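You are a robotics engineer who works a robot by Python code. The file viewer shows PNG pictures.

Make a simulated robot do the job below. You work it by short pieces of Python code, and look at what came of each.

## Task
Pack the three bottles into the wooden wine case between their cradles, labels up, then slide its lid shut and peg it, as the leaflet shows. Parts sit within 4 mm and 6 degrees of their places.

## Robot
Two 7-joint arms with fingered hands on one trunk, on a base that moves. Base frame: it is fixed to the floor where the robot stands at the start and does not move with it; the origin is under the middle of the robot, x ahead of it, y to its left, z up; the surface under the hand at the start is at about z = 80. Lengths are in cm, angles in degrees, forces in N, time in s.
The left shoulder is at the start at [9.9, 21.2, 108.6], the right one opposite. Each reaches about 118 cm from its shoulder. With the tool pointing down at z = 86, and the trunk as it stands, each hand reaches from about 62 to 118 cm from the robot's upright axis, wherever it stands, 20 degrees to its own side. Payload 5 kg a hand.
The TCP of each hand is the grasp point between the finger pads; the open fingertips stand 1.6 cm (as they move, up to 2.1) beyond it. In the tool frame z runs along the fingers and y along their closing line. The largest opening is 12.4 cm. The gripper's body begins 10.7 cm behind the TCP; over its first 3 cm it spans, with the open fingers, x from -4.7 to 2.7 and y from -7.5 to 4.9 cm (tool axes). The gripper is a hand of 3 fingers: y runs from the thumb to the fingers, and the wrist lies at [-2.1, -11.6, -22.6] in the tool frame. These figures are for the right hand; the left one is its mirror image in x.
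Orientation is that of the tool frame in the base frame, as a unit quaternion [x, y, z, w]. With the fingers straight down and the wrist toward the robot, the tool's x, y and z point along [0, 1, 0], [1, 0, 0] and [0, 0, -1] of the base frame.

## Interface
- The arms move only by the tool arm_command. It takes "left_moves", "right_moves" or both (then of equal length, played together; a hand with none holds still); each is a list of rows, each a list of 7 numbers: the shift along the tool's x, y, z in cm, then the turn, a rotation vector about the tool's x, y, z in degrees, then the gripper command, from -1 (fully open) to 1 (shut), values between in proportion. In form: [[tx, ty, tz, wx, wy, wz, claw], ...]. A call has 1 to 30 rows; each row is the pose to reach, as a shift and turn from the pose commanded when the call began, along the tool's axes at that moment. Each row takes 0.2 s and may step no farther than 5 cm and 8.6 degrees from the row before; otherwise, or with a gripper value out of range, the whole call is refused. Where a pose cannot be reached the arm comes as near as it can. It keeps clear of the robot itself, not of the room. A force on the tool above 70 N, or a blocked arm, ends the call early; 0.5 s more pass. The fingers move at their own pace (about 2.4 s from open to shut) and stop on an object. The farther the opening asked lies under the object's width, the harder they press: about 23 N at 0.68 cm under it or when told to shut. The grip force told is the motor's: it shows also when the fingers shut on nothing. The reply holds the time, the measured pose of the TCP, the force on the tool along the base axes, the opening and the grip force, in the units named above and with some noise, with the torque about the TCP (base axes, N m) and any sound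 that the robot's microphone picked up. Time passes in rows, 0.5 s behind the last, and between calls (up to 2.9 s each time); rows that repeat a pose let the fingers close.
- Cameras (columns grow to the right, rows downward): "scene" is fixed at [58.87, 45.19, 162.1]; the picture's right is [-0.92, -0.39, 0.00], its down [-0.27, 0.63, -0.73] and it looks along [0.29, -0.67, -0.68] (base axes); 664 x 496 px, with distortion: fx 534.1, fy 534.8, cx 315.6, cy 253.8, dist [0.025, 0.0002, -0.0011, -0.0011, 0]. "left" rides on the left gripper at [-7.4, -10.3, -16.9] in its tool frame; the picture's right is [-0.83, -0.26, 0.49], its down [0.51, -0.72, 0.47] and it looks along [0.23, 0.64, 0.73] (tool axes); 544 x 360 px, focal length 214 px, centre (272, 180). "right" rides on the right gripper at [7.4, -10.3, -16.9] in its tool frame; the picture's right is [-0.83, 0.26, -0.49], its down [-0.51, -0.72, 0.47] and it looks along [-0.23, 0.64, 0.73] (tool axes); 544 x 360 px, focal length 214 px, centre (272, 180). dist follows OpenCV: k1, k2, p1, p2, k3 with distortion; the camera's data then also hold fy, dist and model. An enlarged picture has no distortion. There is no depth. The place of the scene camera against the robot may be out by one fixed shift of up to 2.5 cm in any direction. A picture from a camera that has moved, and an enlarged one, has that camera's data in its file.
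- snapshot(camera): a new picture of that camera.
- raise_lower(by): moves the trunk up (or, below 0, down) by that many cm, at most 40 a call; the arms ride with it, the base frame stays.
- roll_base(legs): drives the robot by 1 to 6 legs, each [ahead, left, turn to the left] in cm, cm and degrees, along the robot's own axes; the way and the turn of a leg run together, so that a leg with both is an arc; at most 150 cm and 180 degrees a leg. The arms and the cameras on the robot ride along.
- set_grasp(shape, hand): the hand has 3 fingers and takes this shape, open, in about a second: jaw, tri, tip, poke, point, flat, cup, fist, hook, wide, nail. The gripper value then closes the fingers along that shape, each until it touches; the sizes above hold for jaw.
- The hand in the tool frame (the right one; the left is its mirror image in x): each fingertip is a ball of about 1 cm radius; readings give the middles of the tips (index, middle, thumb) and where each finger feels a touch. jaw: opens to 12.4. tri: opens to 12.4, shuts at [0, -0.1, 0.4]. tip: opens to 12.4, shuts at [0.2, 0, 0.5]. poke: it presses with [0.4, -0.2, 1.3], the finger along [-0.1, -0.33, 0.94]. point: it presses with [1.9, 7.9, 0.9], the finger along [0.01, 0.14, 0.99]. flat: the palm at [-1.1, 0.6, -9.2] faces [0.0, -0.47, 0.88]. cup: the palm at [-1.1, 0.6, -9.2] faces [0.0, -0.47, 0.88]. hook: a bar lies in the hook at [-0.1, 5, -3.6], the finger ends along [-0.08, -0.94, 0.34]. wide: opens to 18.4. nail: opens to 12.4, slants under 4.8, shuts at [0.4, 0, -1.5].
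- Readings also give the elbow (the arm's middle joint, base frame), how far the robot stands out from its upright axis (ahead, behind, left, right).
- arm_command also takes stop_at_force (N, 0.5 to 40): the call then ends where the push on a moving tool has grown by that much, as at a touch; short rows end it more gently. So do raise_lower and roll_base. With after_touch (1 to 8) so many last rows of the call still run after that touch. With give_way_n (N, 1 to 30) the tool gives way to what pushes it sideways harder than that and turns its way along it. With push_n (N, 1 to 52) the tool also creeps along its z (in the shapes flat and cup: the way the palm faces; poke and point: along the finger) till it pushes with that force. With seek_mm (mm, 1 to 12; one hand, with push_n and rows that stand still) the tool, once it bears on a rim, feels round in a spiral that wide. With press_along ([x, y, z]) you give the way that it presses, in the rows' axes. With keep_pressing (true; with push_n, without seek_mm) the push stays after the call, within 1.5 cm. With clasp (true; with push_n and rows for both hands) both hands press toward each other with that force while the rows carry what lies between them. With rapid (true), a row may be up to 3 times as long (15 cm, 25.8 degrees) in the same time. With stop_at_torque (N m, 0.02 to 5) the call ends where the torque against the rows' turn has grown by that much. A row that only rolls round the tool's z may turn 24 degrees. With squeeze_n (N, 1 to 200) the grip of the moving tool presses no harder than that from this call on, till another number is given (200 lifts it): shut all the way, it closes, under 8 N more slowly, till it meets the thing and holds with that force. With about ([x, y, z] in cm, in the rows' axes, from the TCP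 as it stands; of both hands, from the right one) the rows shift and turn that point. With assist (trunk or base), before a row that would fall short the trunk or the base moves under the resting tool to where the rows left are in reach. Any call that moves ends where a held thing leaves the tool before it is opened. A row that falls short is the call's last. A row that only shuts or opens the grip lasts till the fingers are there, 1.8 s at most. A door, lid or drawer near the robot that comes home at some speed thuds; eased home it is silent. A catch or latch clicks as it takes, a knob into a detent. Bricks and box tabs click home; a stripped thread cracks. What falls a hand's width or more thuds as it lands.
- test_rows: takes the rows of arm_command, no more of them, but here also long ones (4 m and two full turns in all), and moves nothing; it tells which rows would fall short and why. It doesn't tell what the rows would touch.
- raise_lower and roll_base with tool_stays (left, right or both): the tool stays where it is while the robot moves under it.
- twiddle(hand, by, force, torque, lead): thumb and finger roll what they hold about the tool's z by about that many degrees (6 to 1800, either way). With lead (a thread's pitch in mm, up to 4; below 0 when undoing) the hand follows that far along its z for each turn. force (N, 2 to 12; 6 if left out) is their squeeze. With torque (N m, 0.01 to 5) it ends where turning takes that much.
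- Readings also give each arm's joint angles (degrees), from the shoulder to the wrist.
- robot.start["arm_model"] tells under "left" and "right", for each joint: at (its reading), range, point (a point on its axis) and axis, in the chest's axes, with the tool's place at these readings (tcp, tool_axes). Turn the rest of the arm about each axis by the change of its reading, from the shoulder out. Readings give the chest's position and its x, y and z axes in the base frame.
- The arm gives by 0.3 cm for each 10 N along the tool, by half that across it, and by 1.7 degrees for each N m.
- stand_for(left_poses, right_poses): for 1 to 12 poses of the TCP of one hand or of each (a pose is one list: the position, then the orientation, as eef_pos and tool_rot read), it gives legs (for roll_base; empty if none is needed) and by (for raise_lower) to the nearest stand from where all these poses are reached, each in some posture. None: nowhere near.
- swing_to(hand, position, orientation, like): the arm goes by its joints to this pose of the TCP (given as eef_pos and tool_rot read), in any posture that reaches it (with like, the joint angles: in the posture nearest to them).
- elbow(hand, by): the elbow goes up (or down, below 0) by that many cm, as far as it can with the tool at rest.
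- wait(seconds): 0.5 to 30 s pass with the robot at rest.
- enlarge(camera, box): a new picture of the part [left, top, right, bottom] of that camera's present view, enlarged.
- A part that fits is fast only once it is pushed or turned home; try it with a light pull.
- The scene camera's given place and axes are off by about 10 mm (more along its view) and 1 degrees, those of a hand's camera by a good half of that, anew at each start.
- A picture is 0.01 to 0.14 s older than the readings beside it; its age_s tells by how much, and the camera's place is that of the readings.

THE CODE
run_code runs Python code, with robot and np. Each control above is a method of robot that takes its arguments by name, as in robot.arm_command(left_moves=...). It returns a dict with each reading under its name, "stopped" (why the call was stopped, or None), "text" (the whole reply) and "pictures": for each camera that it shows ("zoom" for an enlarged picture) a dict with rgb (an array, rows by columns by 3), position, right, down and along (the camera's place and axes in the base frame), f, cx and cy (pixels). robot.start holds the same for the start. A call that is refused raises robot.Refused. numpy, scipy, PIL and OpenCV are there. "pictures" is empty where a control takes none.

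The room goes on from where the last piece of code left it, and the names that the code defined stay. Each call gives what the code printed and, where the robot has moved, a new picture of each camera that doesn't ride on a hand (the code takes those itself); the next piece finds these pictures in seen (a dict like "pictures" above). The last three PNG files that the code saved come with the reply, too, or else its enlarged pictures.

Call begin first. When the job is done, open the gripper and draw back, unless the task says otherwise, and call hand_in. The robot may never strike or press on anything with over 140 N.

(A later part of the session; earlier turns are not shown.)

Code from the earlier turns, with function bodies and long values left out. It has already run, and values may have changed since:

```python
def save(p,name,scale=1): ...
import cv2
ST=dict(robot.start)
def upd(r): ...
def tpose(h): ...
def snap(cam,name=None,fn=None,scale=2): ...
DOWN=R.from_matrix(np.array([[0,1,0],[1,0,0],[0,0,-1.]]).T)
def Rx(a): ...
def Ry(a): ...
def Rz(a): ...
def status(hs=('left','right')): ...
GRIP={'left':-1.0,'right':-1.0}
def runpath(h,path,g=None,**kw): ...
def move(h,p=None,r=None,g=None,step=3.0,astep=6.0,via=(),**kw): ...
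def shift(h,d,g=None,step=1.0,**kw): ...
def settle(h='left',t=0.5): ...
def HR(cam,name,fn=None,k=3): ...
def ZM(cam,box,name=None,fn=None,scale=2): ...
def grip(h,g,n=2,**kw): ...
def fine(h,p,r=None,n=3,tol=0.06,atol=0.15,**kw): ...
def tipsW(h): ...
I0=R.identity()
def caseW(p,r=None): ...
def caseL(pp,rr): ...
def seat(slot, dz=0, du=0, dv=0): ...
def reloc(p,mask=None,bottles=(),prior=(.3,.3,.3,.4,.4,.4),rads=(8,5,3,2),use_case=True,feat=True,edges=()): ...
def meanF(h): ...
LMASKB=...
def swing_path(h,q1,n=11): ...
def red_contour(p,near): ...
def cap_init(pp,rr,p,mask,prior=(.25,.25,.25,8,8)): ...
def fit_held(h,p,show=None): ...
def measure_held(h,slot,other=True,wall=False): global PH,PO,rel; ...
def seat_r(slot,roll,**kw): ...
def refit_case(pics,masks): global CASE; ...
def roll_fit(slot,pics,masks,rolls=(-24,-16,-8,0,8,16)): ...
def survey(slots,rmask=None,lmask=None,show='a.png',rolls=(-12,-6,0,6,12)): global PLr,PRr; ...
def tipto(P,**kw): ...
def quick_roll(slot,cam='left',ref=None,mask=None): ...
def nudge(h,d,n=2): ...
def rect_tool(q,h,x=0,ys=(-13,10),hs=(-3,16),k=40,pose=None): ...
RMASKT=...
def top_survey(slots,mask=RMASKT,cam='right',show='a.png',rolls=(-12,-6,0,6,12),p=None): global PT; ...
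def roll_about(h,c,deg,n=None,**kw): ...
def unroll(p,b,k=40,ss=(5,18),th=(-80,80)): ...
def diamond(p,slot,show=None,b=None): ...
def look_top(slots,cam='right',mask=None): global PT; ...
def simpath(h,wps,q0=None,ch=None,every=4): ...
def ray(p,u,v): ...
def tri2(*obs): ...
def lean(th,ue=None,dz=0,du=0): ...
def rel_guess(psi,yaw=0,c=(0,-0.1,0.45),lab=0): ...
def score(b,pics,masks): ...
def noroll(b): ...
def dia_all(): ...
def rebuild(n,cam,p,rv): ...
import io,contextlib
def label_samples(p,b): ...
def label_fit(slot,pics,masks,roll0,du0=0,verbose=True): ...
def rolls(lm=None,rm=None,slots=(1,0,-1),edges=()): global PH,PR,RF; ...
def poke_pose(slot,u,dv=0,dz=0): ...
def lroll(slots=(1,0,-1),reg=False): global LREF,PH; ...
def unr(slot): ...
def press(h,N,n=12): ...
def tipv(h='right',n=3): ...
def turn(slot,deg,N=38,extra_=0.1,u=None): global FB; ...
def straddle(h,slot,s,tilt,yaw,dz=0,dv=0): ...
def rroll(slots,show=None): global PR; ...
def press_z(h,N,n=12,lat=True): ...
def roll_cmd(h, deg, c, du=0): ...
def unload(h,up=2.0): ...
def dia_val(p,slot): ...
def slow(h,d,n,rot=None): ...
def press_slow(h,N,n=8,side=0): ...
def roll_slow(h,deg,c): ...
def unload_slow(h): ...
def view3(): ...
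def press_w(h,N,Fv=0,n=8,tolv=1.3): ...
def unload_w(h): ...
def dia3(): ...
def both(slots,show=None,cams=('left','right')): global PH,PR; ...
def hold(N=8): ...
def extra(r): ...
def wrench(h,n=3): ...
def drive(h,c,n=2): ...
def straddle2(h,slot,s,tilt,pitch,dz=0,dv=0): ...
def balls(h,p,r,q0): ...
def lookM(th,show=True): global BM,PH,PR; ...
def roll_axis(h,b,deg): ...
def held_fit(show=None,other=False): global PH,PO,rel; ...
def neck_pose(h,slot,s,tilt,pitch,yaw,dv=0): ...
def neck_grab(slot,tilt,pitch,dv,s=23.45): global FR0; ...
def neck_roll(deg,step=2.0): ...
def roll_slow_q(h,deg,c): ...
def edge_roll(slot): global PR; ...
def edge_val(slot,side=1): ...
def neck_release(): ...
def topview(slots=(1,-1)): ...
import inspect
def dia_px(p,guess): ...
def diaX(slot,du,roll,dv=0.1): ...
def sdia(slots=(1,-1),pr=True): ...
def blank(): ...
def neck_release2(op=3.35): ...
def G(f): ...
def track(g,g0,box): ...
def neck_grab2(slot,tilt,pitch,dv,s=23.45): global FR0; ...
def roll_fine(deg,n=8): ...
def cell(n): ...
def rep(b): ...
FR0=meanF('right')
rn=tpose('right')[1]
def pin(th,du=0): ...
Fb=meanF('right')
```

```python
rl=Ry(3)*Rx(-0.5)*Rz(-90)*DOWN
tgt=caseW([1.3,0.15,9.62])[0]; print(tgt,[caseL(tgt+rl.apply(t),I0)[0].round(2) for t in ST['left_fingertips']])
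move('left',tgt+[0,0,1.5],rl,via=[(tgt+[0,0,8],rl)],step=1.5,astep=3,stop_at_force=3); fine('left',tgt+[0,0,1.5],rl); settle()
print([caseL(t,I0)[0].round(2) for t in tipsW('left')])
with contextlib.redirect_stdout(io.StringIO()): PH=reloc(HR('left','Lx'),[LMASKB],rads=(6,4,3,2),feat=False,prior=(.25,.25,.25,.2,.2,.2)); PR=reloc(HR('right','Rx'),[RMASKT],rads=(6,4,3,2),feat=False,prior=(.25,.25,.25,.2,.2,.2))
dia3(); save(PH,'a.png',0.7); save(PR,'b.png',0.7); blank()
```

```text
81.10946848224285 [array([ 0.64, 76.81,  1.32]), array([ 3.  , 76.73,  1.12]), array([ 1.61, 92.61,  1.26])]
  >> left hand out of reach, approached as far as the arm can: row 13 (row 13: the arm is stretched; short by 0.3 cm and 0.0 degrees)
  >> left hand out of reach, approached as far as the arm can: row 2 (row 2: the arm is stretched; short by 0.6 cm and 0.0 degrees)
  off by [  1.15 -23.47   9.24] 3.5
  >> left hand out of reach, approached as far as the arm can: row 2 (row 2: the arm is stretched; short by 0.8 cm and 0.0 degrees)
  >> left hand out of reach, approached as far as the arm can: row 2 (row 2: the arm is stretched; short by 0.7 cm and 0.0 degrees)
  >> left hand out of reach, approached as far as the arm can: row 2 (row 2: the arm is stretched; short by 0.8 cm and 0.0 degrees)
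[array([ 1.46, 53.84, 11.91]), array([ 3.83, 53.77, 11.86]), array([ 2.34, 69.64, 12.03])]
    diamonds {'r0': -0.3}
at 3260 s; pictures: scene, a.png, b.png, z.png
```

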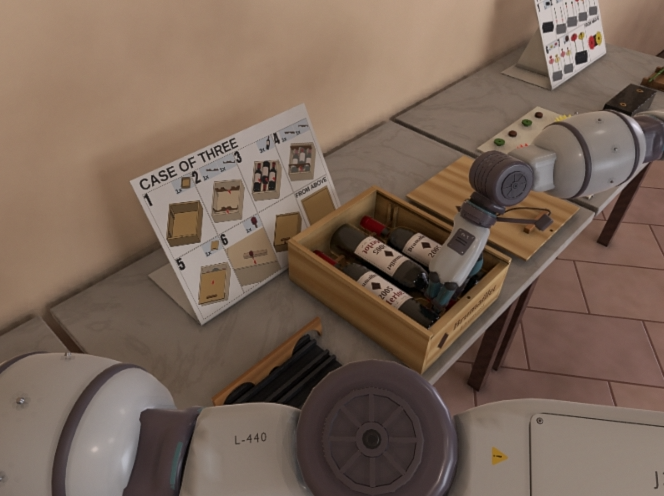

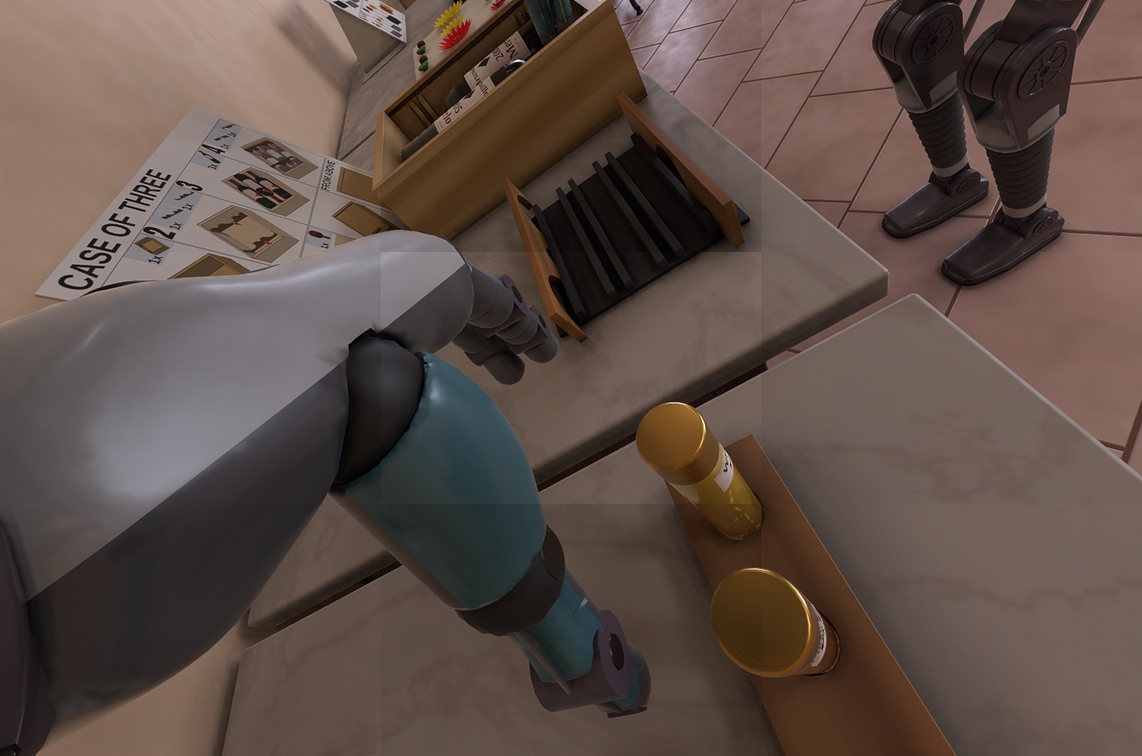

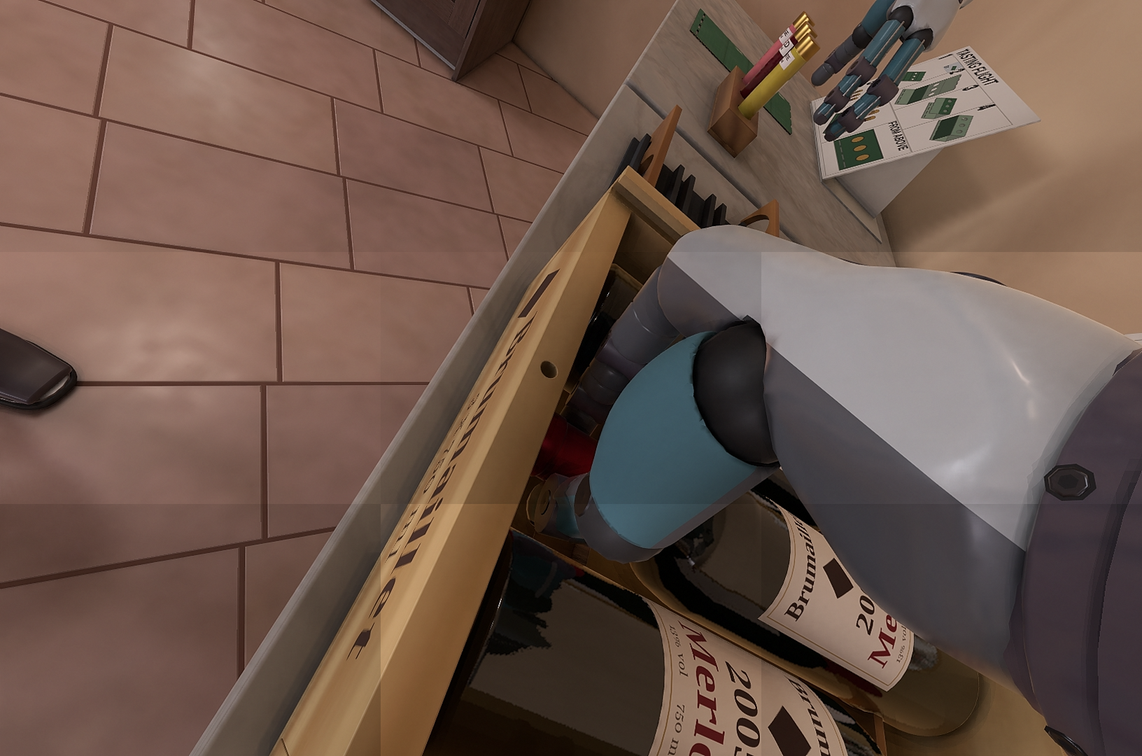

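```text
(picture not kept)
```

```python
print(ST['left_touch'],meanF('left'),tpose('left')[0])
_move0=move
def move(h,p=None,r=None,g=None,step=3.0,astep=6.0,via=(),**kw):
    for q in [p]+[v[0] for v in via]:
        if q is None: continue
        q=np.asarray(q,float); assert q.shape==(3,) and 20<q[0]<100 and -62<q[1]<46 and 80.0<q[2]<135 or kw.get('anywhere'), q
    kw.pop('anywhere',None)
    return _move0(h,p,r,g,step,astep,via,**kw)
p0,r0=tpose('left')
move('left',p0+[0.5,-1.5,11],r0,step=1.0,stop_at_force=3,anywhere=True); print(meanF('left'),tpose('left')[0])
move('left',[82,20,103],rl,step=2.5,stop_at_force=5); status()
snap('right',fn='b.png'); blank()
```

```text
None [ 0.05 -0.16 -0.25] [81.97 58.14 91.82]
[-0.11  0.19  0.18] [ 82.42  56.44 102.76]
left p [ 81.92  20.12 102.94] rv/DOWN [ -2.38   1.93 -89.94] F [-0.09  1.04  0.2 ] T [-0.05 -0.01 -0.01] open 13.68 grip 0.0
    q [86.7, 39.7, -48.6, 74.6, 98.4, -91.4, -59.4] elbow [ 44.53  45.91 114.1 ]
right p [67.63 -3.43 84.87] rv/DOWN [-3.83 -1.56 90.34] F [-0.04 -0.45  3.3 ] T [ 0.02  0.01 -0.11] open 1.78 grip 23.0
    q [88.3, 38.7, -83.8, 101.4, 86.5, -52.5, -35.2] elbow [ 45.16 -51.63 112.79]
at 3282 s; pictures: scene, b.png, z.png
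```

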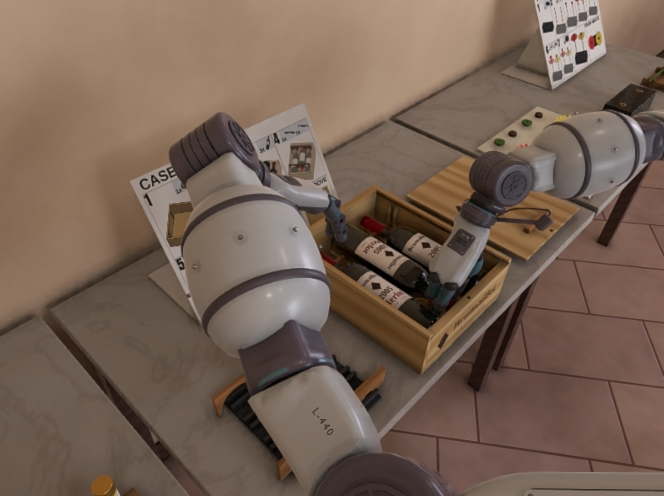

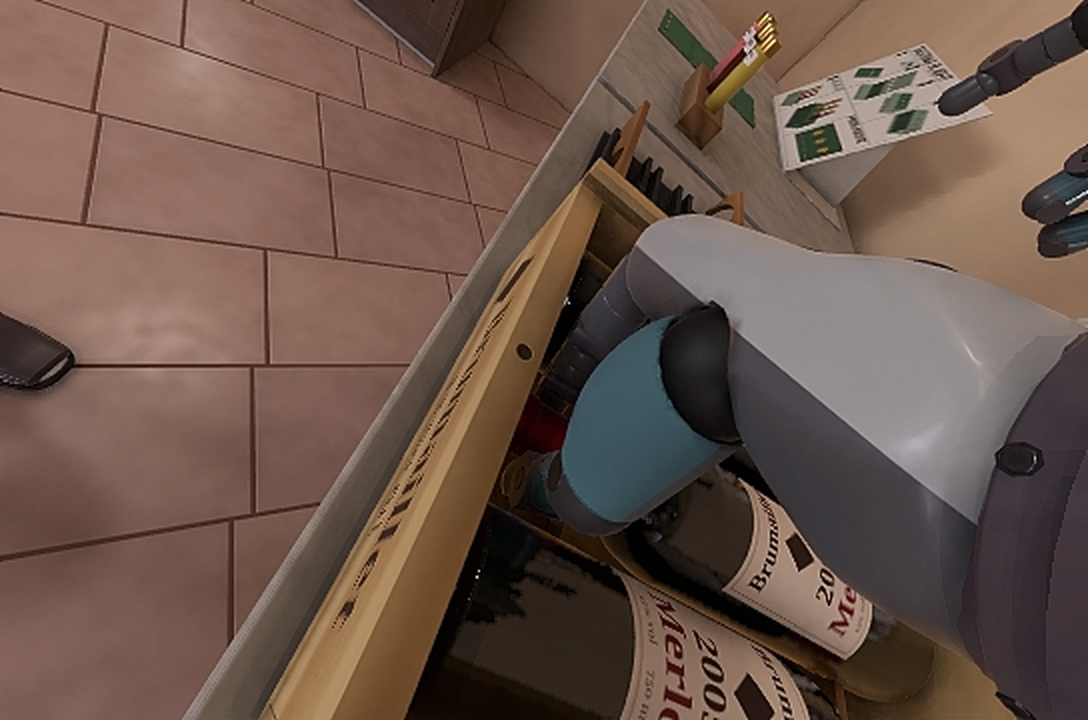

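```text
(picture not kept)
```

```python
tgt=caseW([1.3,0.15,9.62]); print(tgt,[caseL(tgt+rl.apply(t),I0)[0].round(2) for t in ST['left_fingertips']])
assert abs(tgt[0]-81.1)<.5 and abs(tgt[1]+3.4)<.5 and abs(tgt[2]-89.5)<.5
move('left',tgt+[0,0,1.5],rl,via=[(tgt+[0,0,11],rl)],step=1.5,astep=3,stop_at_force=3); fine('left',tgt+[0,0,1.5],rl); settle()
print([caseL(t,I0)[0].round(2) for t in tipsW('left')])
with contextlib.redirect_stdout(io.StringIO()): PH=reloc(HR('left','Lx'),[LMASKB],rads=(6,4,3,2),feat=False,prior=(.25,.25,.25,.2,.2,.2)); PR=reloc(HR('right','Rx'),[RMASKT],rads=(6,4,3,2),feat=False,prior=(.25,.25,.25,.2,.2,.2))
dia3(); save(PH,'a.png',0.7); status(); blank()
```

```text
[81.11 -3.39 89.52] [array([ 0.35, -7.69,  9.73]), array([ 2.71, -7.77,  9.53]), array([1.31, 8.11, 9.67])]
[array([ 0.41, -7.78, 11.19]), array([ 2.78, -7.85, 11.  ]), array([ 1.34,  8.02, 11.15])]
    diamonds {'l1': 11.8, 'l0': 0.4, 'l-1': -36.7, 'r0': -2.2}
left p [81.16 -3.48 90.99] rv/DOWN [ -2.67   1.97 -89.83] F [ 0.29 -0.74  0.  ] T [-0.    0.01  0.  ] open 13.68 grip 0.1
    q [82.3, 23.8, -57.2, 74.8, 88.0, -77.0, -49.6] elbow [ 49.03  34.17 107.68]
right p [67.65 -3.42 84.85] rv/DOWN [-3.83 -1.56 90.34] F [ 0.33 -0.3   0.9 ] T [ 0.01 -0.02 -0.02] open 1.77 grip 22.4
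    q [88.3, 38.7, -83.8, 101.4, 86.6, -52.6, -35.3] elbow [ 45.16 -51.63 112.79]
at 3299 s; pictures: scene, a.png, z.png
```

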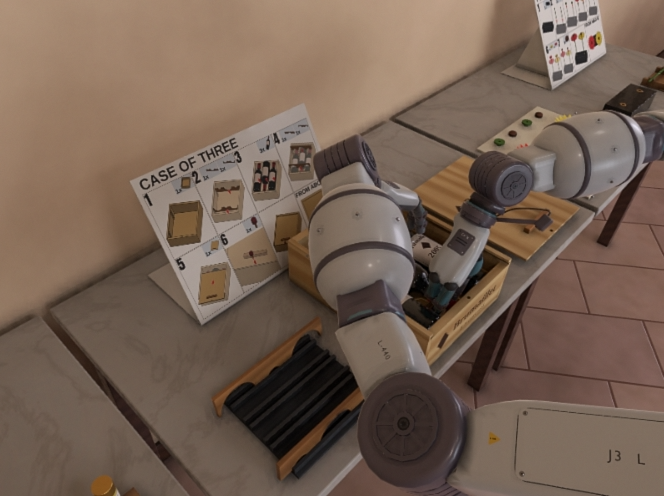

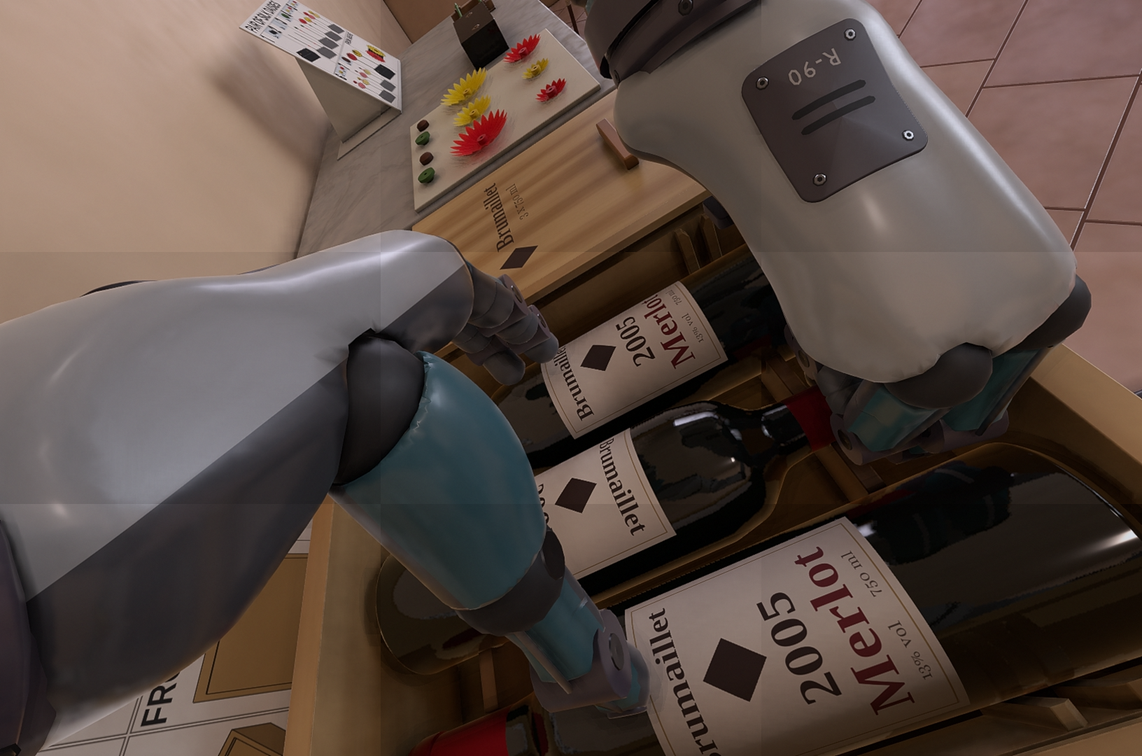

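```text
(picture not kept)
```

```python
def dia_v2(p,slot):
    im,S,T=unroll(p,seat(slot),ss=(10.5,15.5),th=(-50,50)); g=im.astype('float32').mean(-1); bg=np.percentile(g[(np.abs(T)<35)&(np.abs(S-13)<1.4)],80)
    m=((g<0.5*bg)&(S>11.4)&(S<14.6)).astype('uint8'); m=cv2.morphologyEx(m,cv2.MORPH_OPEN,np.ones((9,9),'uint8'))
    n,lab,st,ce=cv2.connectedComponentsWithStats(m); c=[j for j in range(1,n) if abs(st[j,4]/1600-2.35)<.4 and abs(S[lab==j].mean()-13)<.7]
    if not c: return None
    mm=lab==c[0]; sg=1 if slot else -1; return np.array([sg*(S[mm].mean()-13.0),-sg*T[mm].mean(),mm.sum()/1600])
DOFF={1:0,0:0,-1:0}
def three(pr=True):
    global PH
    with contextlib.redirect_stdout(io.StringIO()): PH=reloc(HR('left','Lx'),[LMASKB],rads=(6,4,3,2),feat=False,prior=(.12,.12,.12,.12,.12,.12))
    o={s:dia_v2(PH,s) for s in (1,0,-1)}
    if pr: print('   rolls',{s:(None if v is None else round(float(v[1]-DOFF[s]),1)) for s,v in o.items()},'du',[None if v is None else round(float(v[0]),2) for v in o.values()],'corr',(PH['tool_true'][0]-PH['tool'][0]).round(2))
    return {s:(None if v is None else v[1]-DOFF[s]) for s,v in o.items()}
rl=Ry(-1)*Rx(-0.7)*Rz(-90)*DOWN
fine('left',tgt+[0.3,0,0.7],rl); settle(); three(); three()
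FB=meanF('left'); W0=wrench('left')
move('left',tgt+[0.3,0,-0.6],rl,step=0.1,stop_at_force=2.5); print(meanF('left')-FB,ST['left_touch'],tpose('left')[0]); print([caseL(t,I0)[0].round(2) for t in tipsW('left')]); three(); blank()
```

```text
rolls {1: 12.6, 0: 1.1, -1: 12.1} du [-0.18, -0.04, -0.0] corr [ 0.04 -0.01 -0.01]
   rolls {1: 12.6, 0: 1.1, -1: 12.1} du [-0.17, -0.04, -0.0] corr [ 0.04 -0.02 -0.02]
  >> stopped in row 13 (left hand): the force on the tool changed by as much as was asked; the commanded pose now lies on the row's line, as far along as the tool got
STOPPED: stopped in row 13 (left hand): the force on the tool changed by as much as was asked; the commanded pose now lies on the row's line, as far along as the tool got
[ 0.05 -0.16  0.34] [None, None, [0.01, -8.4, 0.82]] [81.45 -3.39 89.36]
[array([ 0.7 , -7.69,  9.52]), array([ 3.28, -7.75,  9.51]), array([1.69, 7.99, 9.59])]
   rolls {1: 12.3, 0: 1.0, -1: 12.1} du [-0.14, -0.03, 0.0] corr [ 0.01 -0.07  0.13]
at 3307 s; pictures: scene, z.png
```

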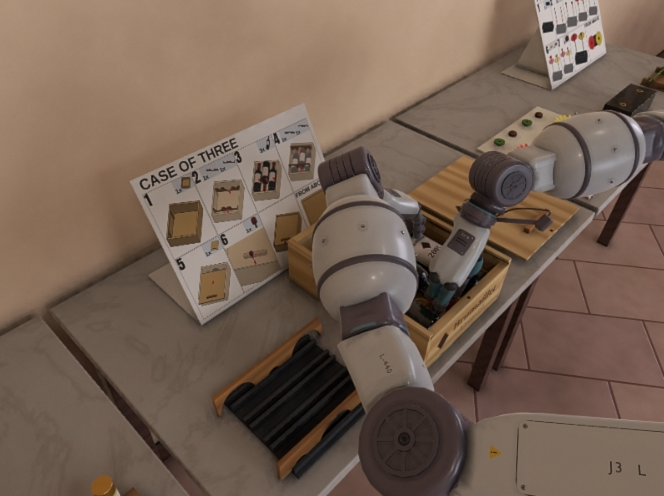

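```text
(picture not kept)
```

```python
DOFF={1:2.6,0:1.2,-1:2.6}
def lw():
    w=wrench('left'); F=w[0]-W0[0]; T=w[1]-W0[1]
    # loads on thumb (+V) and fingers (-V)
    Tx=T[0]-F[1]*1.0; a=(F[2]+Tx/8.2)/2; print('   F',F.round(1),'T',T.round(0),'thumb %.1f fingers %.1f'%(a,F[2]-a),'tips y',[round(t[1],2) for t in ST['left_fingertips']],'z',[round(t[2],2) for t in ST['left_fingertips']],'touch',[t is not None for t in ST['left_touch']],'p',w[2].round(2)); return F,a,F[2]-a
for i in range(5):
    slow('left',[0,0,-0.15],5); F,a,c=lw()
    if F[2]>10: break
print(ST['left_touch']); three(); save(PH,'a.png',0.7); blank()
```

```text
F [-0.2 -0.8  2.6] T [4. 1. 1.] thumb 1.6 fingers 1.0 tips y [7.84, 7.77, -7.99] z [0.01, -0.03, -0.19] touch [False, True, True] p [81.47 -3.36 89.33]
   F [-0.1 -0.9  6.5] T [-1. -4. -9.] thumb 3.2 fingers 3.2 tips y [7.89, 7.91, -7.99] z [0.0, 0.06, -0.19] touch [False, True, True] p [81.44 -3.46 89.37]
   F [-1.  -1.2  7.7] T [ 4. -5. -4.] thumb 4.2 fingers 3.6 tips y [7.89, 7.82, -7.99] z [0.0, 0.03, -0.19] touch [False, True, True] p [81.47 -3.45 89.37]
   F [-0.2 -2.   9. ] T [-15.  -6.   3.] thumb 3.7 fingers 5.3 tips y [7.89, 7.89, -8.17] z [0.0, 0.15, -0.32] touch [False, True, True] p [81.44 -3.56 89.32]
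   F [ 0.3 -2.6  8.3] T [-32.  -2.  -5.] thumb 2.4 fingers 5.9 tips y [7.86, 7.87, -8.84] z [-0.02, 0.03, -0.71] touch [True, True, True] p [81.53 -3.61 89.09]
[[-0.92, 7.49, 0.81], [0.99, 8.22, 1.14], [-0.18, -8.71, 0.25]]
   rolls {1: 7.8, 0: -1.6, -1: 9.2} du [-0.2, -0.09, -0.03] corr [-0.03 -0.03  0.1 ]
at 3327 s; pictures: scene, a.png, z.png
```

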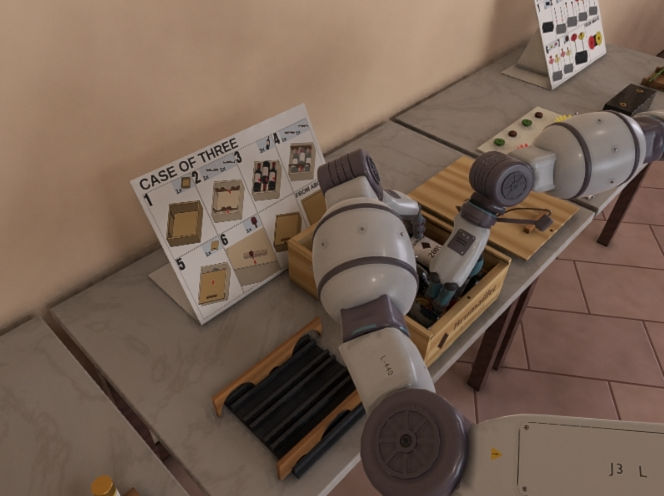

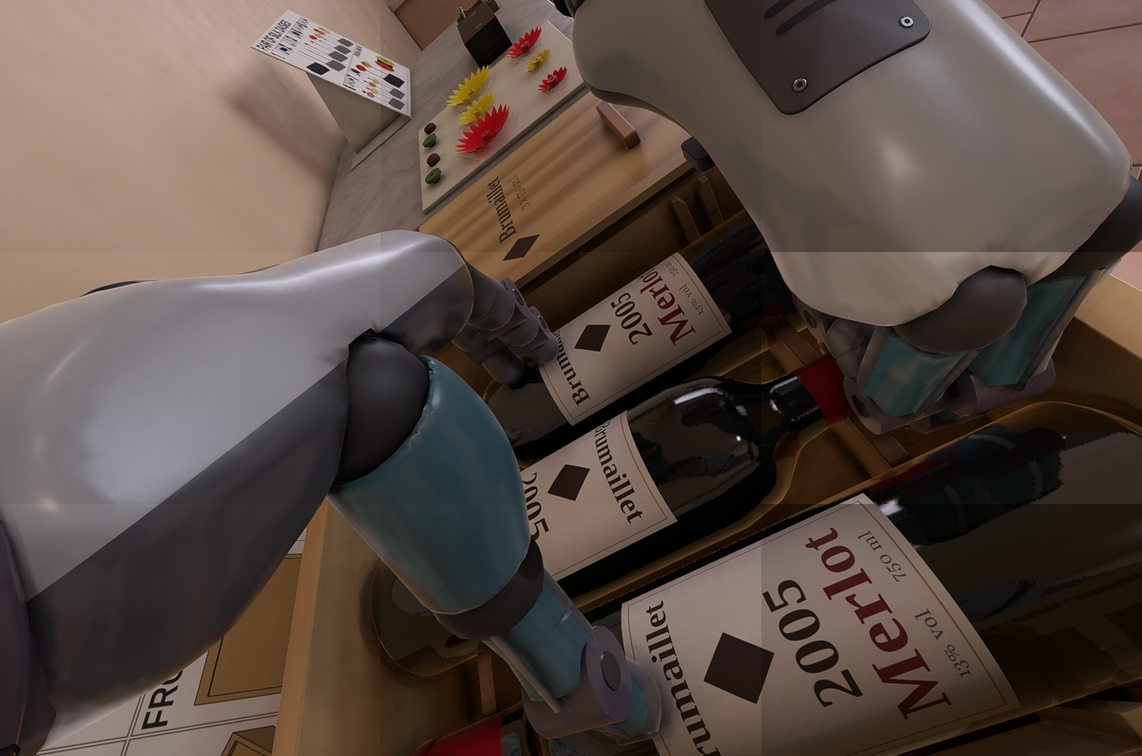

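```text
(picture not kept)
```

```python
slow('left',[0,0,0.8],12); grip('left',-0.5,4,squeeze_n=200); lw(); three()
fine('left',tgt+[0.3,0.05,0.25],rl); W0=wrench('left')
for i in range(10):
    slow('left',[0,0,-0.15],5); F,a,c=lw()
    if F[2]>13: break
print(ST['left_touch']); three(); blank()
```

```text
left opening 13.79 grip 0.1 tips [[-0.89, 7.86, -0.02], [1.48, 7.81, 0.15], [-0.01, -7.86, -0.18]] 
Traceback (most recent call last):
  File "code220", line 1, in <module>
    slow('left',[0,0,0.8],12); grip('left',-0.5,4,squeeze_n=200); lw(); three()
                                                                  ~~^^
  File "code219", line 5, in lw
    Tx=T[0]-F[1]*1.0; a=(F[2]+Tx/8.2)/2; print('   F',F.round(1),'T',T.round(0),'thumb %.1f fingers %.1f'%(a,F[2]-a),'tips y',[round(t[1],2) for t in ST['left_fingertips']],'z',[round(t[2],2) for t in ST['left_fingertips']],'touch',[t is not None for t in ST['left_touch']],'p',w[2].round(2)); return F,a,F[2]-a
                                                                                                                                                                                                                                                                ~~^^^^^^^^^^^^^^
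TypeError: 'NoneType' object is not iterable
at 3333 s; pictures: scene
```

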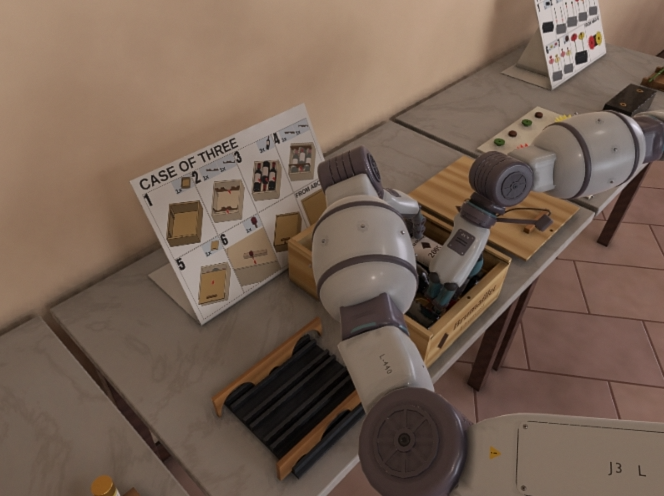

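```python
def lw():
    w=wrench('left'); F=w[0]-W0[0]; T=w[1]-W0[1]
    Tx=T[0]-F[1]*1.0; a=(F[2]+Tx/8.2)/2; print('   F',F.round(1),'T',T.round(0),'thumb %.1f fingers %.1f'%(a,F[2]-a),'tips y',[round(t[1],2) for t in ST['left_fingertips']],'z',[round(t[2],2) for t in ST['left_fingertips']],'touch',[int(t is not None) for t in (ST['left_touch'] or [None]*3)],'p',w[2].round(2)); return F,a,F[2]-a
three()
fine('left',tgt+[0.3,0.05,0.25],rl); W0=wrench('left')
for i in range(10):
    slow('left',[0,0,-0.15],5); F,a,c=lw()
    if F[2]>13 or ST['left_fingertips'][2][1]<-8.5: break
print(ST['left_touch']); three(); blank()
```

```text
rolls {1: 9.1, 0: -0.9, -1: 9.3} du [-0.15, -0.05, -0.01] corr [-0.07 -0.05  0.09]
   F [ 0.2 -0.4 -0.1] T [ 1.  0. -1.] thumb 0.0 fingers -0.1 tips y [7.86, 7.81, -7.86] z [-0.02, 0.15, -0.18] touch [0, 0, 0] p [81.2  -3.32 89.61]
   F [ 0.4 -0.6  0.6] T [ 4.  1. -4.] thumb 0.6 fingers 0.0 tips y [7.86, 7.91, -7.86] z [-0.02, 0.13, -0.18] touch [0, 1, 1] p [81.24 -3.45 89.48]
   F [ 0.5 -0.5  4.5] T [1. 0. 1.] thumb 2.4 fingers 2.1 tips y [7.86, 7.89, -7.86] z [-0.02, 0.07, -0.18] touch [0, 1, 1] p [81.17 -3.32 89.47]
   F [ 0.3 -0.1  5.6] T [ 3. -4.  0.] thumb 3.0 fingers 2.6 tips y [7.86, 7.85, -8.0] z [-0.02, 0.03, -0.17] touch [0, 1, 1] p [81.24 -3.4  89.53]
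   F [ 1.4 -1.2  6.9] T [ 1. -5.  1.] thumb 3.6 fingers 3.3 tips y [7.86, 7.94, -8.0] z [-0.02, 0.11, -0.17] touch [0, 1, 1] p [81.24 -3.37 89.51]
   F [ 0.5 -2.   8.8] T [-17.  -5.   6.] thumb 3.5 fingers 5.3 tips y [7.86, 7.86, -8.17] z [-0.02, 0.11, -0.29] touch [0, 1, 1] p [81.24 -3.54 89.18]
   F [ 0.3 -3.5  9.6] T [-24.  -6.   2.] thumb 3.6 fingers 6.1 tips y [7.86, 7.88, -8.61] z [-0.02, 0.03, -0.48] touch [1, 1, 1] p [81.28 -3.62 89.27]
[[-0.91, 7.54, 0.75], [1.01, 8.2, 1.12], [0.01, -8.81, 0.39]]
   rolls {1: 7.7, 0: -4.4, -1: 8.8} du [-0.18, -0.08, -0.03] corr [ 0.03 -0.08  0.01]
at 3364 s; pictures: scene, z.png
```

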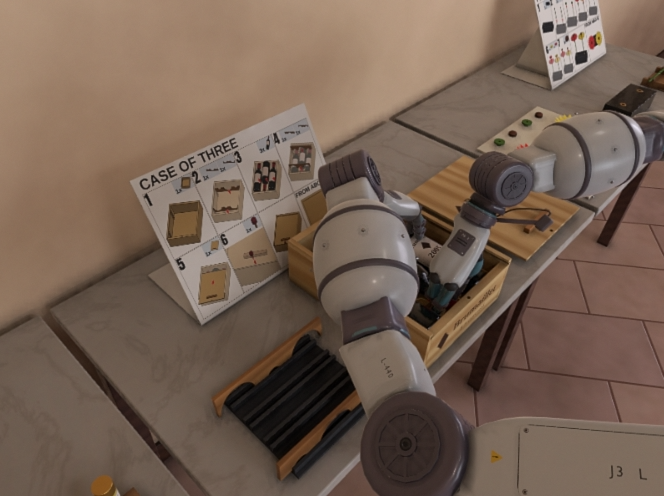

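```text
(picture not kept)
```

```python
slow('left',[0,0.1,0.9],12); three()
fine('left',tgt+[0.3,0.45,0.25],rl); W0=wrench('left')
for i in range(10):
    slow('left',[0,0,-0.15],5); F,a,c=lw()
    if F[2]>6.0: break
three(); print(wrench('right'))
p0,r0=tpose('left')
# close a little while the hand goes -V, so that the finger side moves -0.5
rows=[list(map(float,r0.inv().apply(np.array([0,-0.8*t,0.05*t]))))+[0,0,0,float(-0.5+0.07*t)] for t in list(np.arange(1,13)/12)+[1,1]]
GRIP['left']=-0.43; r=upd(robot.arm_command(left_moves=rows)); extra(r); lw(); three(); print(ST['left_touch'],ST['left_grip_force']); blank()
```

```text
rolls {1: 10.4, 0: -2.2, -1: 9.8} du [-0.15, -0.03, 0.01] corr [-0.02 -0.06  0.08]
   F [-0.1  0.3 -0.2] T [-0.  0. -1.] thumb -0.1 fingers -0.1 tips y [7.95, 7.8, -7.84] z [-0.07, 0.08, -0.2] touch [0, 0, 0] p [81.38 -3.08 89.71]
   F [ 0.5 -0.2  2.6] T [-1. -1. -2.] thumb 1.2 fingers 1.4 tips y [7.95, 7.95, -7.95] z [-0.07, 0.08, -0.24] touch [0, 1, 1] p [81.4  -3.01 89.53]
   F [-0.1 -0.8  3.4] T [-8. -1.  0.] thumb 1.3 fingers 2.1 tips y [7.95, 7.94, -8.04] z [-0.07, 0.12, -0.26] touch [0, 1, 1] p [81.42 -3.11 89.43]
   F [-0.3 -1.5  5. ] T [-11.  -4.  -0.] thumb 1.9 fingers 3.0 tips y [7.95, 7.94, -8.1] z [-0.07, 0.12, -0.28] touch [0, 1, 1] p [81.36 -3.16 89.43]
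   F [-0.7  0.1  6.8] T [-30.  -6. -10.] thumb 1.6 fingers 5.2 tips y [7.95, 7.89, -8.25] z [-0.07, 0.08, -0.4] touch [0, 1, 1] p [81.38 -3.2  89.37]
   rolls {1: 8.6, 0: -1.8, -1: 9.6} du [-0.24, -0.05, -0.03] corr [0.05 0.02 0.07]
(array([-0.4 , -0.54, -0.17]), array([ 0.56, -0.5 , -9.33]), array([67.52, -3.4 , 84.83]))
   F [ 0.2 -2.7  9.3] T [-2. -3.  2.] thumb 4.7 fingers 4.6 tips y [7.41, 7.47, -7.44] z [0.19, 0.39, 0.0] touch [1, 1, 1] p [81.49 -3.98 89.48]
   rolls {1: 8.4, 0: -0.8, -1: 8.8} du [-0.18, -0.02, -0.04] corr [ 0.03 -0.03  0.05]
[[-0.92, 7.07, 1.01], [0.99, 7.81, 1.34], [-0.51, -8.34, 1.1]] 0.1
at 3395 s; pictures: scene, z.png
```

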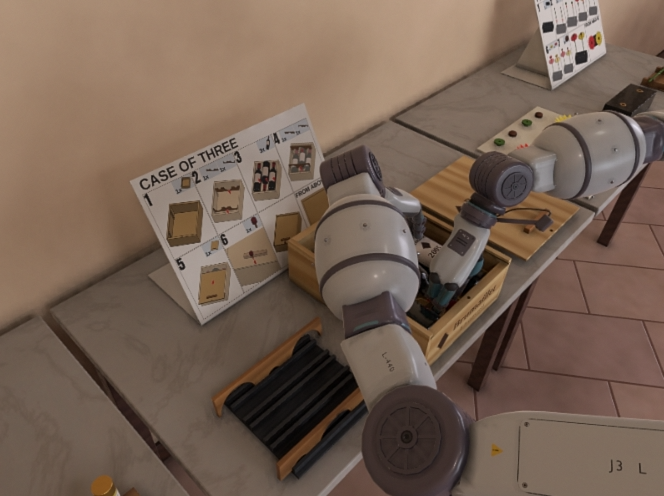

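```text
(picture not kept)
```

```python
slow('left',[0,0.1,0.9],12); grip('left',-0.52,3)
rl2=Ry(-1)*Rx(2.0)*Rz(-90)*DOWN   # thumb side a little higher
fine('left',tgt+[0.3,0.45,0.6],rl2); W0=wrench('left'); print([caseL(t,I0)[0].round(2) for t in tipsW('left')])
for i in range(10):
    slow('left',[0,0,-0.2],5); F,a,c=lw()
    if F[2]>9.0: break
three()
slow('left',[0,-0.35,0],8); lw(); three(); print(ST['left_touch']); blank()
```

```text
left opening 13.78 grip 0.0 tips [[-0.91, 7.91, -0.01], [1.52, 7.89, 0.04], [-0.04, -8.06, -0.16]] 
[array([ 0.78, -7.45,  9.98]), array([ 3.31, -7.54,  9.86]), array([ 1.75,  8.5 , 10.72])]
   F [-0.2 -0.   0.1] T [3. 2. 0.] thumb 0.2 fingers -0.2 tips y [7.91, 7.99, -8.06] z [-0.01, 0.15, -0.16] touch [0, 0, 0] p [81.65 -2.96 89.97]
   F [-0.3 -0.5  1.3] T [-11.   2.   2.] thumb 0.0 fingers 1.3 tips y [7.92, 7.91, -8.07] z [-0.16, -0.05, -0.17] touch [0, 1, 0] p [81.6  -2.99 89.86]
   F [-0.1 -0.3  3.2] T [-24.   2.  -3.] thumb 0.2 fingers 3.0 tips y [7.92, 8.05, -8.07] z [-0.16, 0.1, -0.17] touch [0, 1, 0] p [81.65 -2.93 89.75]
   F [ 0.7 -0.9  6. ] T [-45.  -4.   8.] thumb 0.3 fingers 5.7 tips y [7.92, 7.97, -8.07] z [-0.16, 0.01, -0.17] touch [0, 1, 0] p [81.67 -3.06 89.78]
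   F [-0.1 -1.9  7.6] T [-64.  -4.   0.] thumb -0.0 fingers 7.6 tips y [7.92, 7.99, -8.07] z [-0.16, 0.04, -0.17] touch [0, 1, 0] p [81.67 -3.07 89.48]
   F [-0.1 -2.1 10.3] T [-85.  -6.   1.] thumb 0.1 fingers 10.2 tips y [7.92, 7.99, -8.07] z [-0.16, -0.07, -0.17] touch [0, 1, 0] p [81.68 -3.11 89.54]
   rolls {1: -47.2, 0: 1.7, -1: 10.8} du [-0.0, 0.06, 0.06] corr [ 0.06 -0.06  0.07]
   F [-0.1 -0.6  8.9] T [-72.  -6.   1.] thumb 0.1 fingers 8.8 tips y [7.92, 7.91, -8.07] z [-0.16, 0.02, -0.17] touch [0, 1, 0] p [81.76 -3.33 89.53]
   rolls {1: 10.7, 0: -46.2, -1: 9.7} du [-0.13, 0.01, 0.02] corr [-0.   -0.08  0.02]
[None, [0.99, 8.33, 1.02], None]
at 3428 s; pictures: scene, z.png
```

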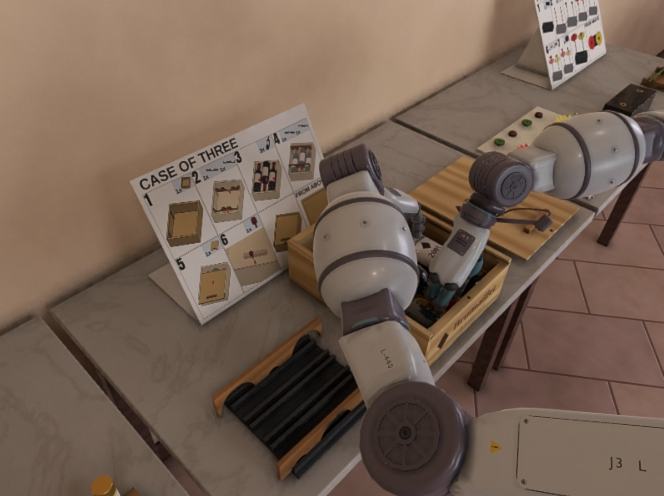

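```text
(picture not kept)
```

```python
exec(inspect.getsource(dia_v2).replace("abs(S[lab==j].mean()-13)<.7","abs(S[lab==j].mean()-13)<.7 and abs(T[lab==j].mean())<28"))
for i in range(5):
    slow('left',[0,-0.15,-0.04],5); F,a,c=lw()
    if F[1]>2.2: break
three(); print(ST['left_touch'],caseL(tipsW('left')[1],I0)[0])
for d in (2.5,-5,5,-2.5):
    roll_fine(d,int(abs(d)*2)); print(d,wrench('right',1)[1]); lw(); three()
blank()
```

```text
F [-0.3 -0.7  9.5] T [-78.  -5.  -1.] thumb 0.0 fingers 9.5 tips y [7.92, 7.97, -8.07] z [-0.16, -0.04, -0.17] touch [0, 1, 0] p [81.66 -3.55 89.45]
   F [ 0.  -0.6  9.6] T [-79.  -6.   1.] thumb -0.0 fingers 9.6 tips y [7.92, 7.97, -8.07] z [-0.16, 0.04, -0.17] touch [0, 1, 0] p [81.69 -3.54 89.37]
   F [ 0.5 -0.8  9.5] T [-77.  -5.  -0.] thumb 0.1 fingers 9.4 tips y [7.92, 7.95, -8.07] z [-0.16, 0.05, -0.17] touch [0, 1, 0] p [81.6  -3.78 89.21]
   F [ 0.8 -0.8  9.2] T [-74.  -7.   9.] thumb 0.1 fingers 9.1 tips y [7.92, 8.03, -8.07] z [-0.16, 0.0, -0.17] touch [0, 1, 0] p [81.69 -3.9  89.33]
   F [ 0.2 -0.5  9.1] T [-73.  -5.  -0.] thumb 0.1 fingers 9.0 tips y [7.92, 7.95, -8.07] z [-0.16, 0.0, -0.17] touch [0, 1, 0] p [81.78 -4.06 89.22]
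   rolls {1: 9.7, 0: -2.8, -1: 9.0} du [-0.15, -0.02, -0.02] corr [-0.07 -0.14  0.07]
[None, [1.07, 8.25, 1.13], None] [ 3.59 -8.5   9.27]
2.5 [ 3.16  0.17 -2.  ]
   F [ 0.2 -1.1  8.8] T [-74.  -8.   3.] thumb -0.0 fingers 8.8 tips y [7.92, 8.03, -8.07] z [-0.16, -0.01, -0.17] touch [0, 1, 0] p [81.57 -4.16 89.18]
   rolls {1: 8.4, 0: -1.2, -1: 8.1} du [-0.18, 0.0, -0.06] corr [ 0.09 -0.12  0.08]
-5 [ -5.21  -3.14 -13.  ]
   F [-0.6 -0.9  9.2] T [-73.  -7.  -5.] thumb 0.2 fingers 9.0 tips y [7.92, 8.01, -8.07] z [-0.16, -0.01, -0.17] touch [0, 1, 0] p [81.57 -4.17 89.16]
   rolls {1: 8.5, 0: -5.9, -1: 8.4} du [-0.2, 0.03, -0.06] corr [ 0.09 -0.12  0.09]
5 [13.93  0.14 -6.  ]
   F [-0.3 -0.6  9.3] T [-76.  -6.  -1.] thumb 0.0 fingers 9.3 tips y [7.92, 7.97, -8.07] z [-0.16, 0.08, -0.17] touch [0, 1, 0] p [81.58 -4.17 89.18]
   rolls {1: 8.4, 0: -1.2, -1: 8.1} du [-0.19, 0.03, -0.05] corr [ 0.09 -0.12  0.08]
-2.5 [ 4.28  2.77 -5.  ]
   F [-0.1 -1.1  9.2] T [-72.  -6.   3.] thumb 0.3 fingers 8.9 tips y [7.92, 8.01, -8.07] z [-0.16, -0.06, -0.17] touch [0, 1, 0] p [81.58 -4.17 89.17]
   rolls {1: 8.4, 0: -3.2, -1: 8.4} du [-0.19, 0.03, -0.06] corr [ 0.09 -0.12  0.08]
at 3463 s; pictures: scene, z.png
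```

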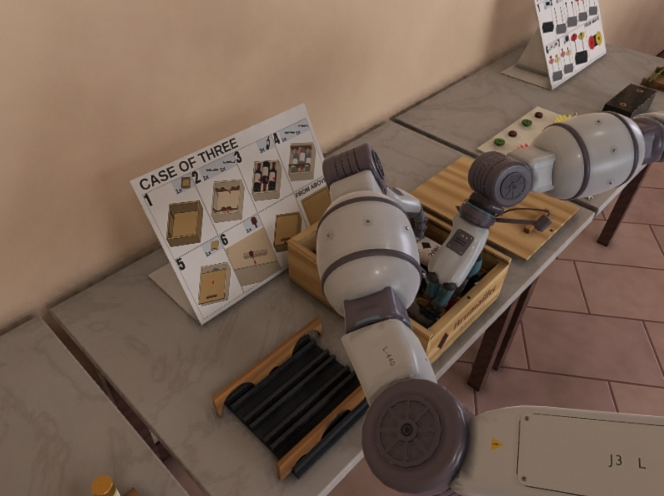

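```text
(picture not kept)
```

```python
slow('left',[0,0.35,0.1],8); lw()
for d in (-0.25,-0.25,-0.25,0.25,0.25,0.25):
    slow('left',[d,0,0],6); lw()
print(ST['left_touch']); three()
slow('left',[0,0,1.2],12); lw()
ZM('left',[190,100,310,200],fn='a.png'); blank()
```

```text
F [ 0.4 -4.6  8.5] T [-74.  -7.   1.] thumb 0.0 fingers 8.5 tips y [7.86, 7.99, -8.14] z [-0.08, -0.08, -0.19] touch [0, 1, 0] p [81.65 -3.94 89.23]
   F [ 2.  -3.6  9.8] T [-81. -11.  19.] thumb 0.2 fingers 9.6 tips y [7.86, 7.83, -8.14] z [-0.08, 0.03, -0.19] touch [0, 1, 0] p [81.64 -3.87 89.24]
   F [ 2.5 -1.9  9.1] T [-77. -10.  21.] thumb -0.0 fingers 9.1 tips y [7.86, 7.86, -8.14] z [-0.08, 0.08, -0.19] touch [1, 1, 0] p [81.22 -3.8  89.34]
   F [ 2.  -1.9  8.6] T [-71.  -8.  16.] thumb 0.1 fingers 8.5 tips y [7.86, 7.95, -8.14] z [-0.08, -0.02, -0.19] touch [0, 1, 0] p [81.07 -3.95 89.27]
   F [-1.5 -2.7  8. ] T [-68.  -3. -13.] thumb 0.0 fingers 8.0 tips y [7.86, 8.01, -8.14] z [-0.08, 0.04, -0.19] touch [0, 1, 0] p [81.08 -3.92 89.36]
   F [-2.4 -2.   9.3] T [-76.  -1. -21.] thumb 0.1 fingers 9.1 tips y [7.93, 7.96, -8.14] z [-0.14, 0.0, -0.19] touch [0, 1, 0] p [81.37 -3.99 89.29]
   F [-1.9 -3.2  8.9] T [-75.  -1. -13.] thumb 0.0 fingers 8.8 tips y [7.83, 8.04, -8.14] z [-0.14, 0.04, -0.19] touch [1, 1, 0] p [81.57 -3.9  89.28]
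[[-0.94, 7.55, 0.76], [0.97, 8.33, 1.12], None]
   rolls {1: 9.3, 0: -2.2, -1: 9.4} du [-0.15, 0.1, -0.06] corr [ 0.   -0.14  0.03]
   F [-0.2 -0.   0.2] T [2. 1. 0.] thumb 0.2 fingers -0.1 tips y [7.83, 8.04, -8.14] z [-0.14, 0.04, -0.19] touch [0, 0, 0] p [81.56 -3.79 89.92]
at 3493 s; pictures: scene, a.png, z.png
```

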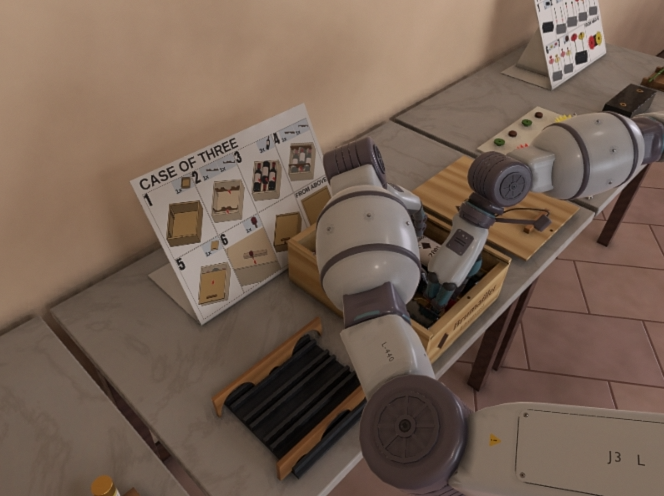

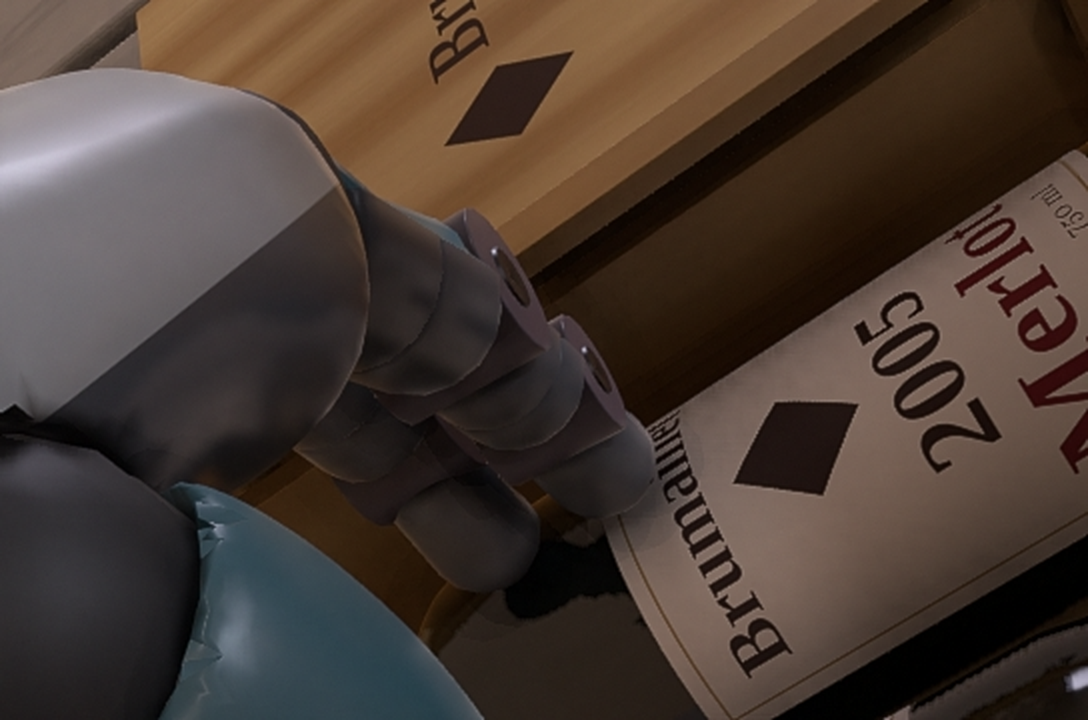

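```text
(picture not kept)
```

```python
shift('left',[0,0,1.5],step=0.5); grip('left',-1,5)
rl3=Ry(-4)*Rx(0.3)*Rz(-90)*DOWN
t3=caseW([1.2,-0.1,7.6]); print([caseL(t3+rl3.apply(t),I0)[0].round(2) for t in ST['left_fingertips']])
move('left',t3+[0,0,2.5],rl3,step=0.5,astep=1.5,stop_at_force=2); fine('left',t3+[0,0,2.5],rl3)
move('left',t3+[0,0,0.6],rl3,step=0.3,stop_at_force=2); fine('left',t3+[0,0,0.6],rl3); W0=wrench('left'); print(ST['left_touch'])
for i in range(10):
    slow('left',[0,0,-0.2],5); F,a,c=lw()
    if F[2]>7.0: break
print(ST['left_touch'],[caseL(t,I0)[0].round(2) for t in tipsW('left')]); three(); save(PH,'a.png',0.7); blank()
```

```text
left opening 18.35 grip 0.1 tips [[-0.89, 10.09, -1.93], [1.6, 10.08, -1.78], [0.0, -10.26, -1.86]] 
[array([  0.15, -10.2 ,   9.41]), array([  2.64, -10.19,   9.43]), array([ 1.1 , 10.15,  9.51])]
None
   F [ 0.1  0.3 -0.1] T [-1.  2.  1.] thumb -0.1 fingers -0.0 tips y [10.09, 10.08, -10.26] z [-1.93, -1.78, -1.86] touch [0, 0, 0] p [81.07 -3.78 87.99]
   F [ 0.1  0.2 -0.1] T [ 0. -0.  2.] thumb -0.0 fingers -0.1 tips y [10.09, 10.08, -10.26] z [-1.93, -1.78, -1.86] touch [0, 0, 0] p [81.12 -3.77 87.69]
   F [ 0.2  0.1 -0.2] T [2. 1. 2.] thumb 0.0 fingers -0.2 tips y [10.09, 10.08, -10.26] z [-1.93, -1.78, -1.86] touch [0, 0, 0] p [81.16 -3.69 87.5 ]
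   F [ 0.1 -0.1  0.1] T [-0.  2.  0.] thumb 0.0 fingers 0.1 tips y [10.09, 10.08, -10.26] z [-1.93, -1.78, -1.86] touch [0, 0, 0] p [81.17 -3.64 87.31]
   F [0.  0.7 0.7] T [3. 2. 3.] thumb 0.5 fingers 0.2 tips y [10.09, 10.08, -10.35] z [-1.93, -1.78, -2.02] touch [0, 0, 1] p [81.07 -3.81 87.08]
   F [-0.2  0.3  2.2] T [20. -1.  3.] thumb 2.3 fingers -0.1 tips y [10.09, 10.08, -10.29] z [-1.93, -1.78, -2.01] touch [0, 0, 1] p [81.08 -3.69 86.96]
   F [-0.2  0.4  4.1] T [23.  2.  1.] thumb 3.4 fingers 0.7 tips y [10.17, 10.08, -10.33] z [-1.95, -1.78, -2.06] touch [1, 0, 1] p [81.   -3.65 86.87]
   F [1.  1.3 6.6] T [28.  2. -2.] thumb 5.0 fingers 1.7 tips y [10.05, 10.19, -10.29] z [-1.92, -1.81, -2.01] touch [1, 0, 1] p [80.99 -3.67 86.84]
   F [0.2 1.3 9.7] T [35.  1.  3.] thumb 6.9 fingers 2.8 tips y [10.09, 10.2, -10.29] z [-1.95, -1.75, -2.01] touch [1, 1, 1] p [81.13 -3.67 86.82]
[[-0.87, 9.86, -1.19], [1.53, 9.89, -0.88], [-0.05, -9.59, -1.39]] [array([  0.17, -10.25,   8.63]), array([  2.69, -10.38,   8.61]), array([ 1.31, 10.12,  9.12])]
   rolls {1: 9.4, 0: -1.8, -1: 9.2} du [-0.15, 0.09, -0.07] corr [-0.   -0.09  0.04]
at 3536 s; pictures: scene, a.png, z.png
```

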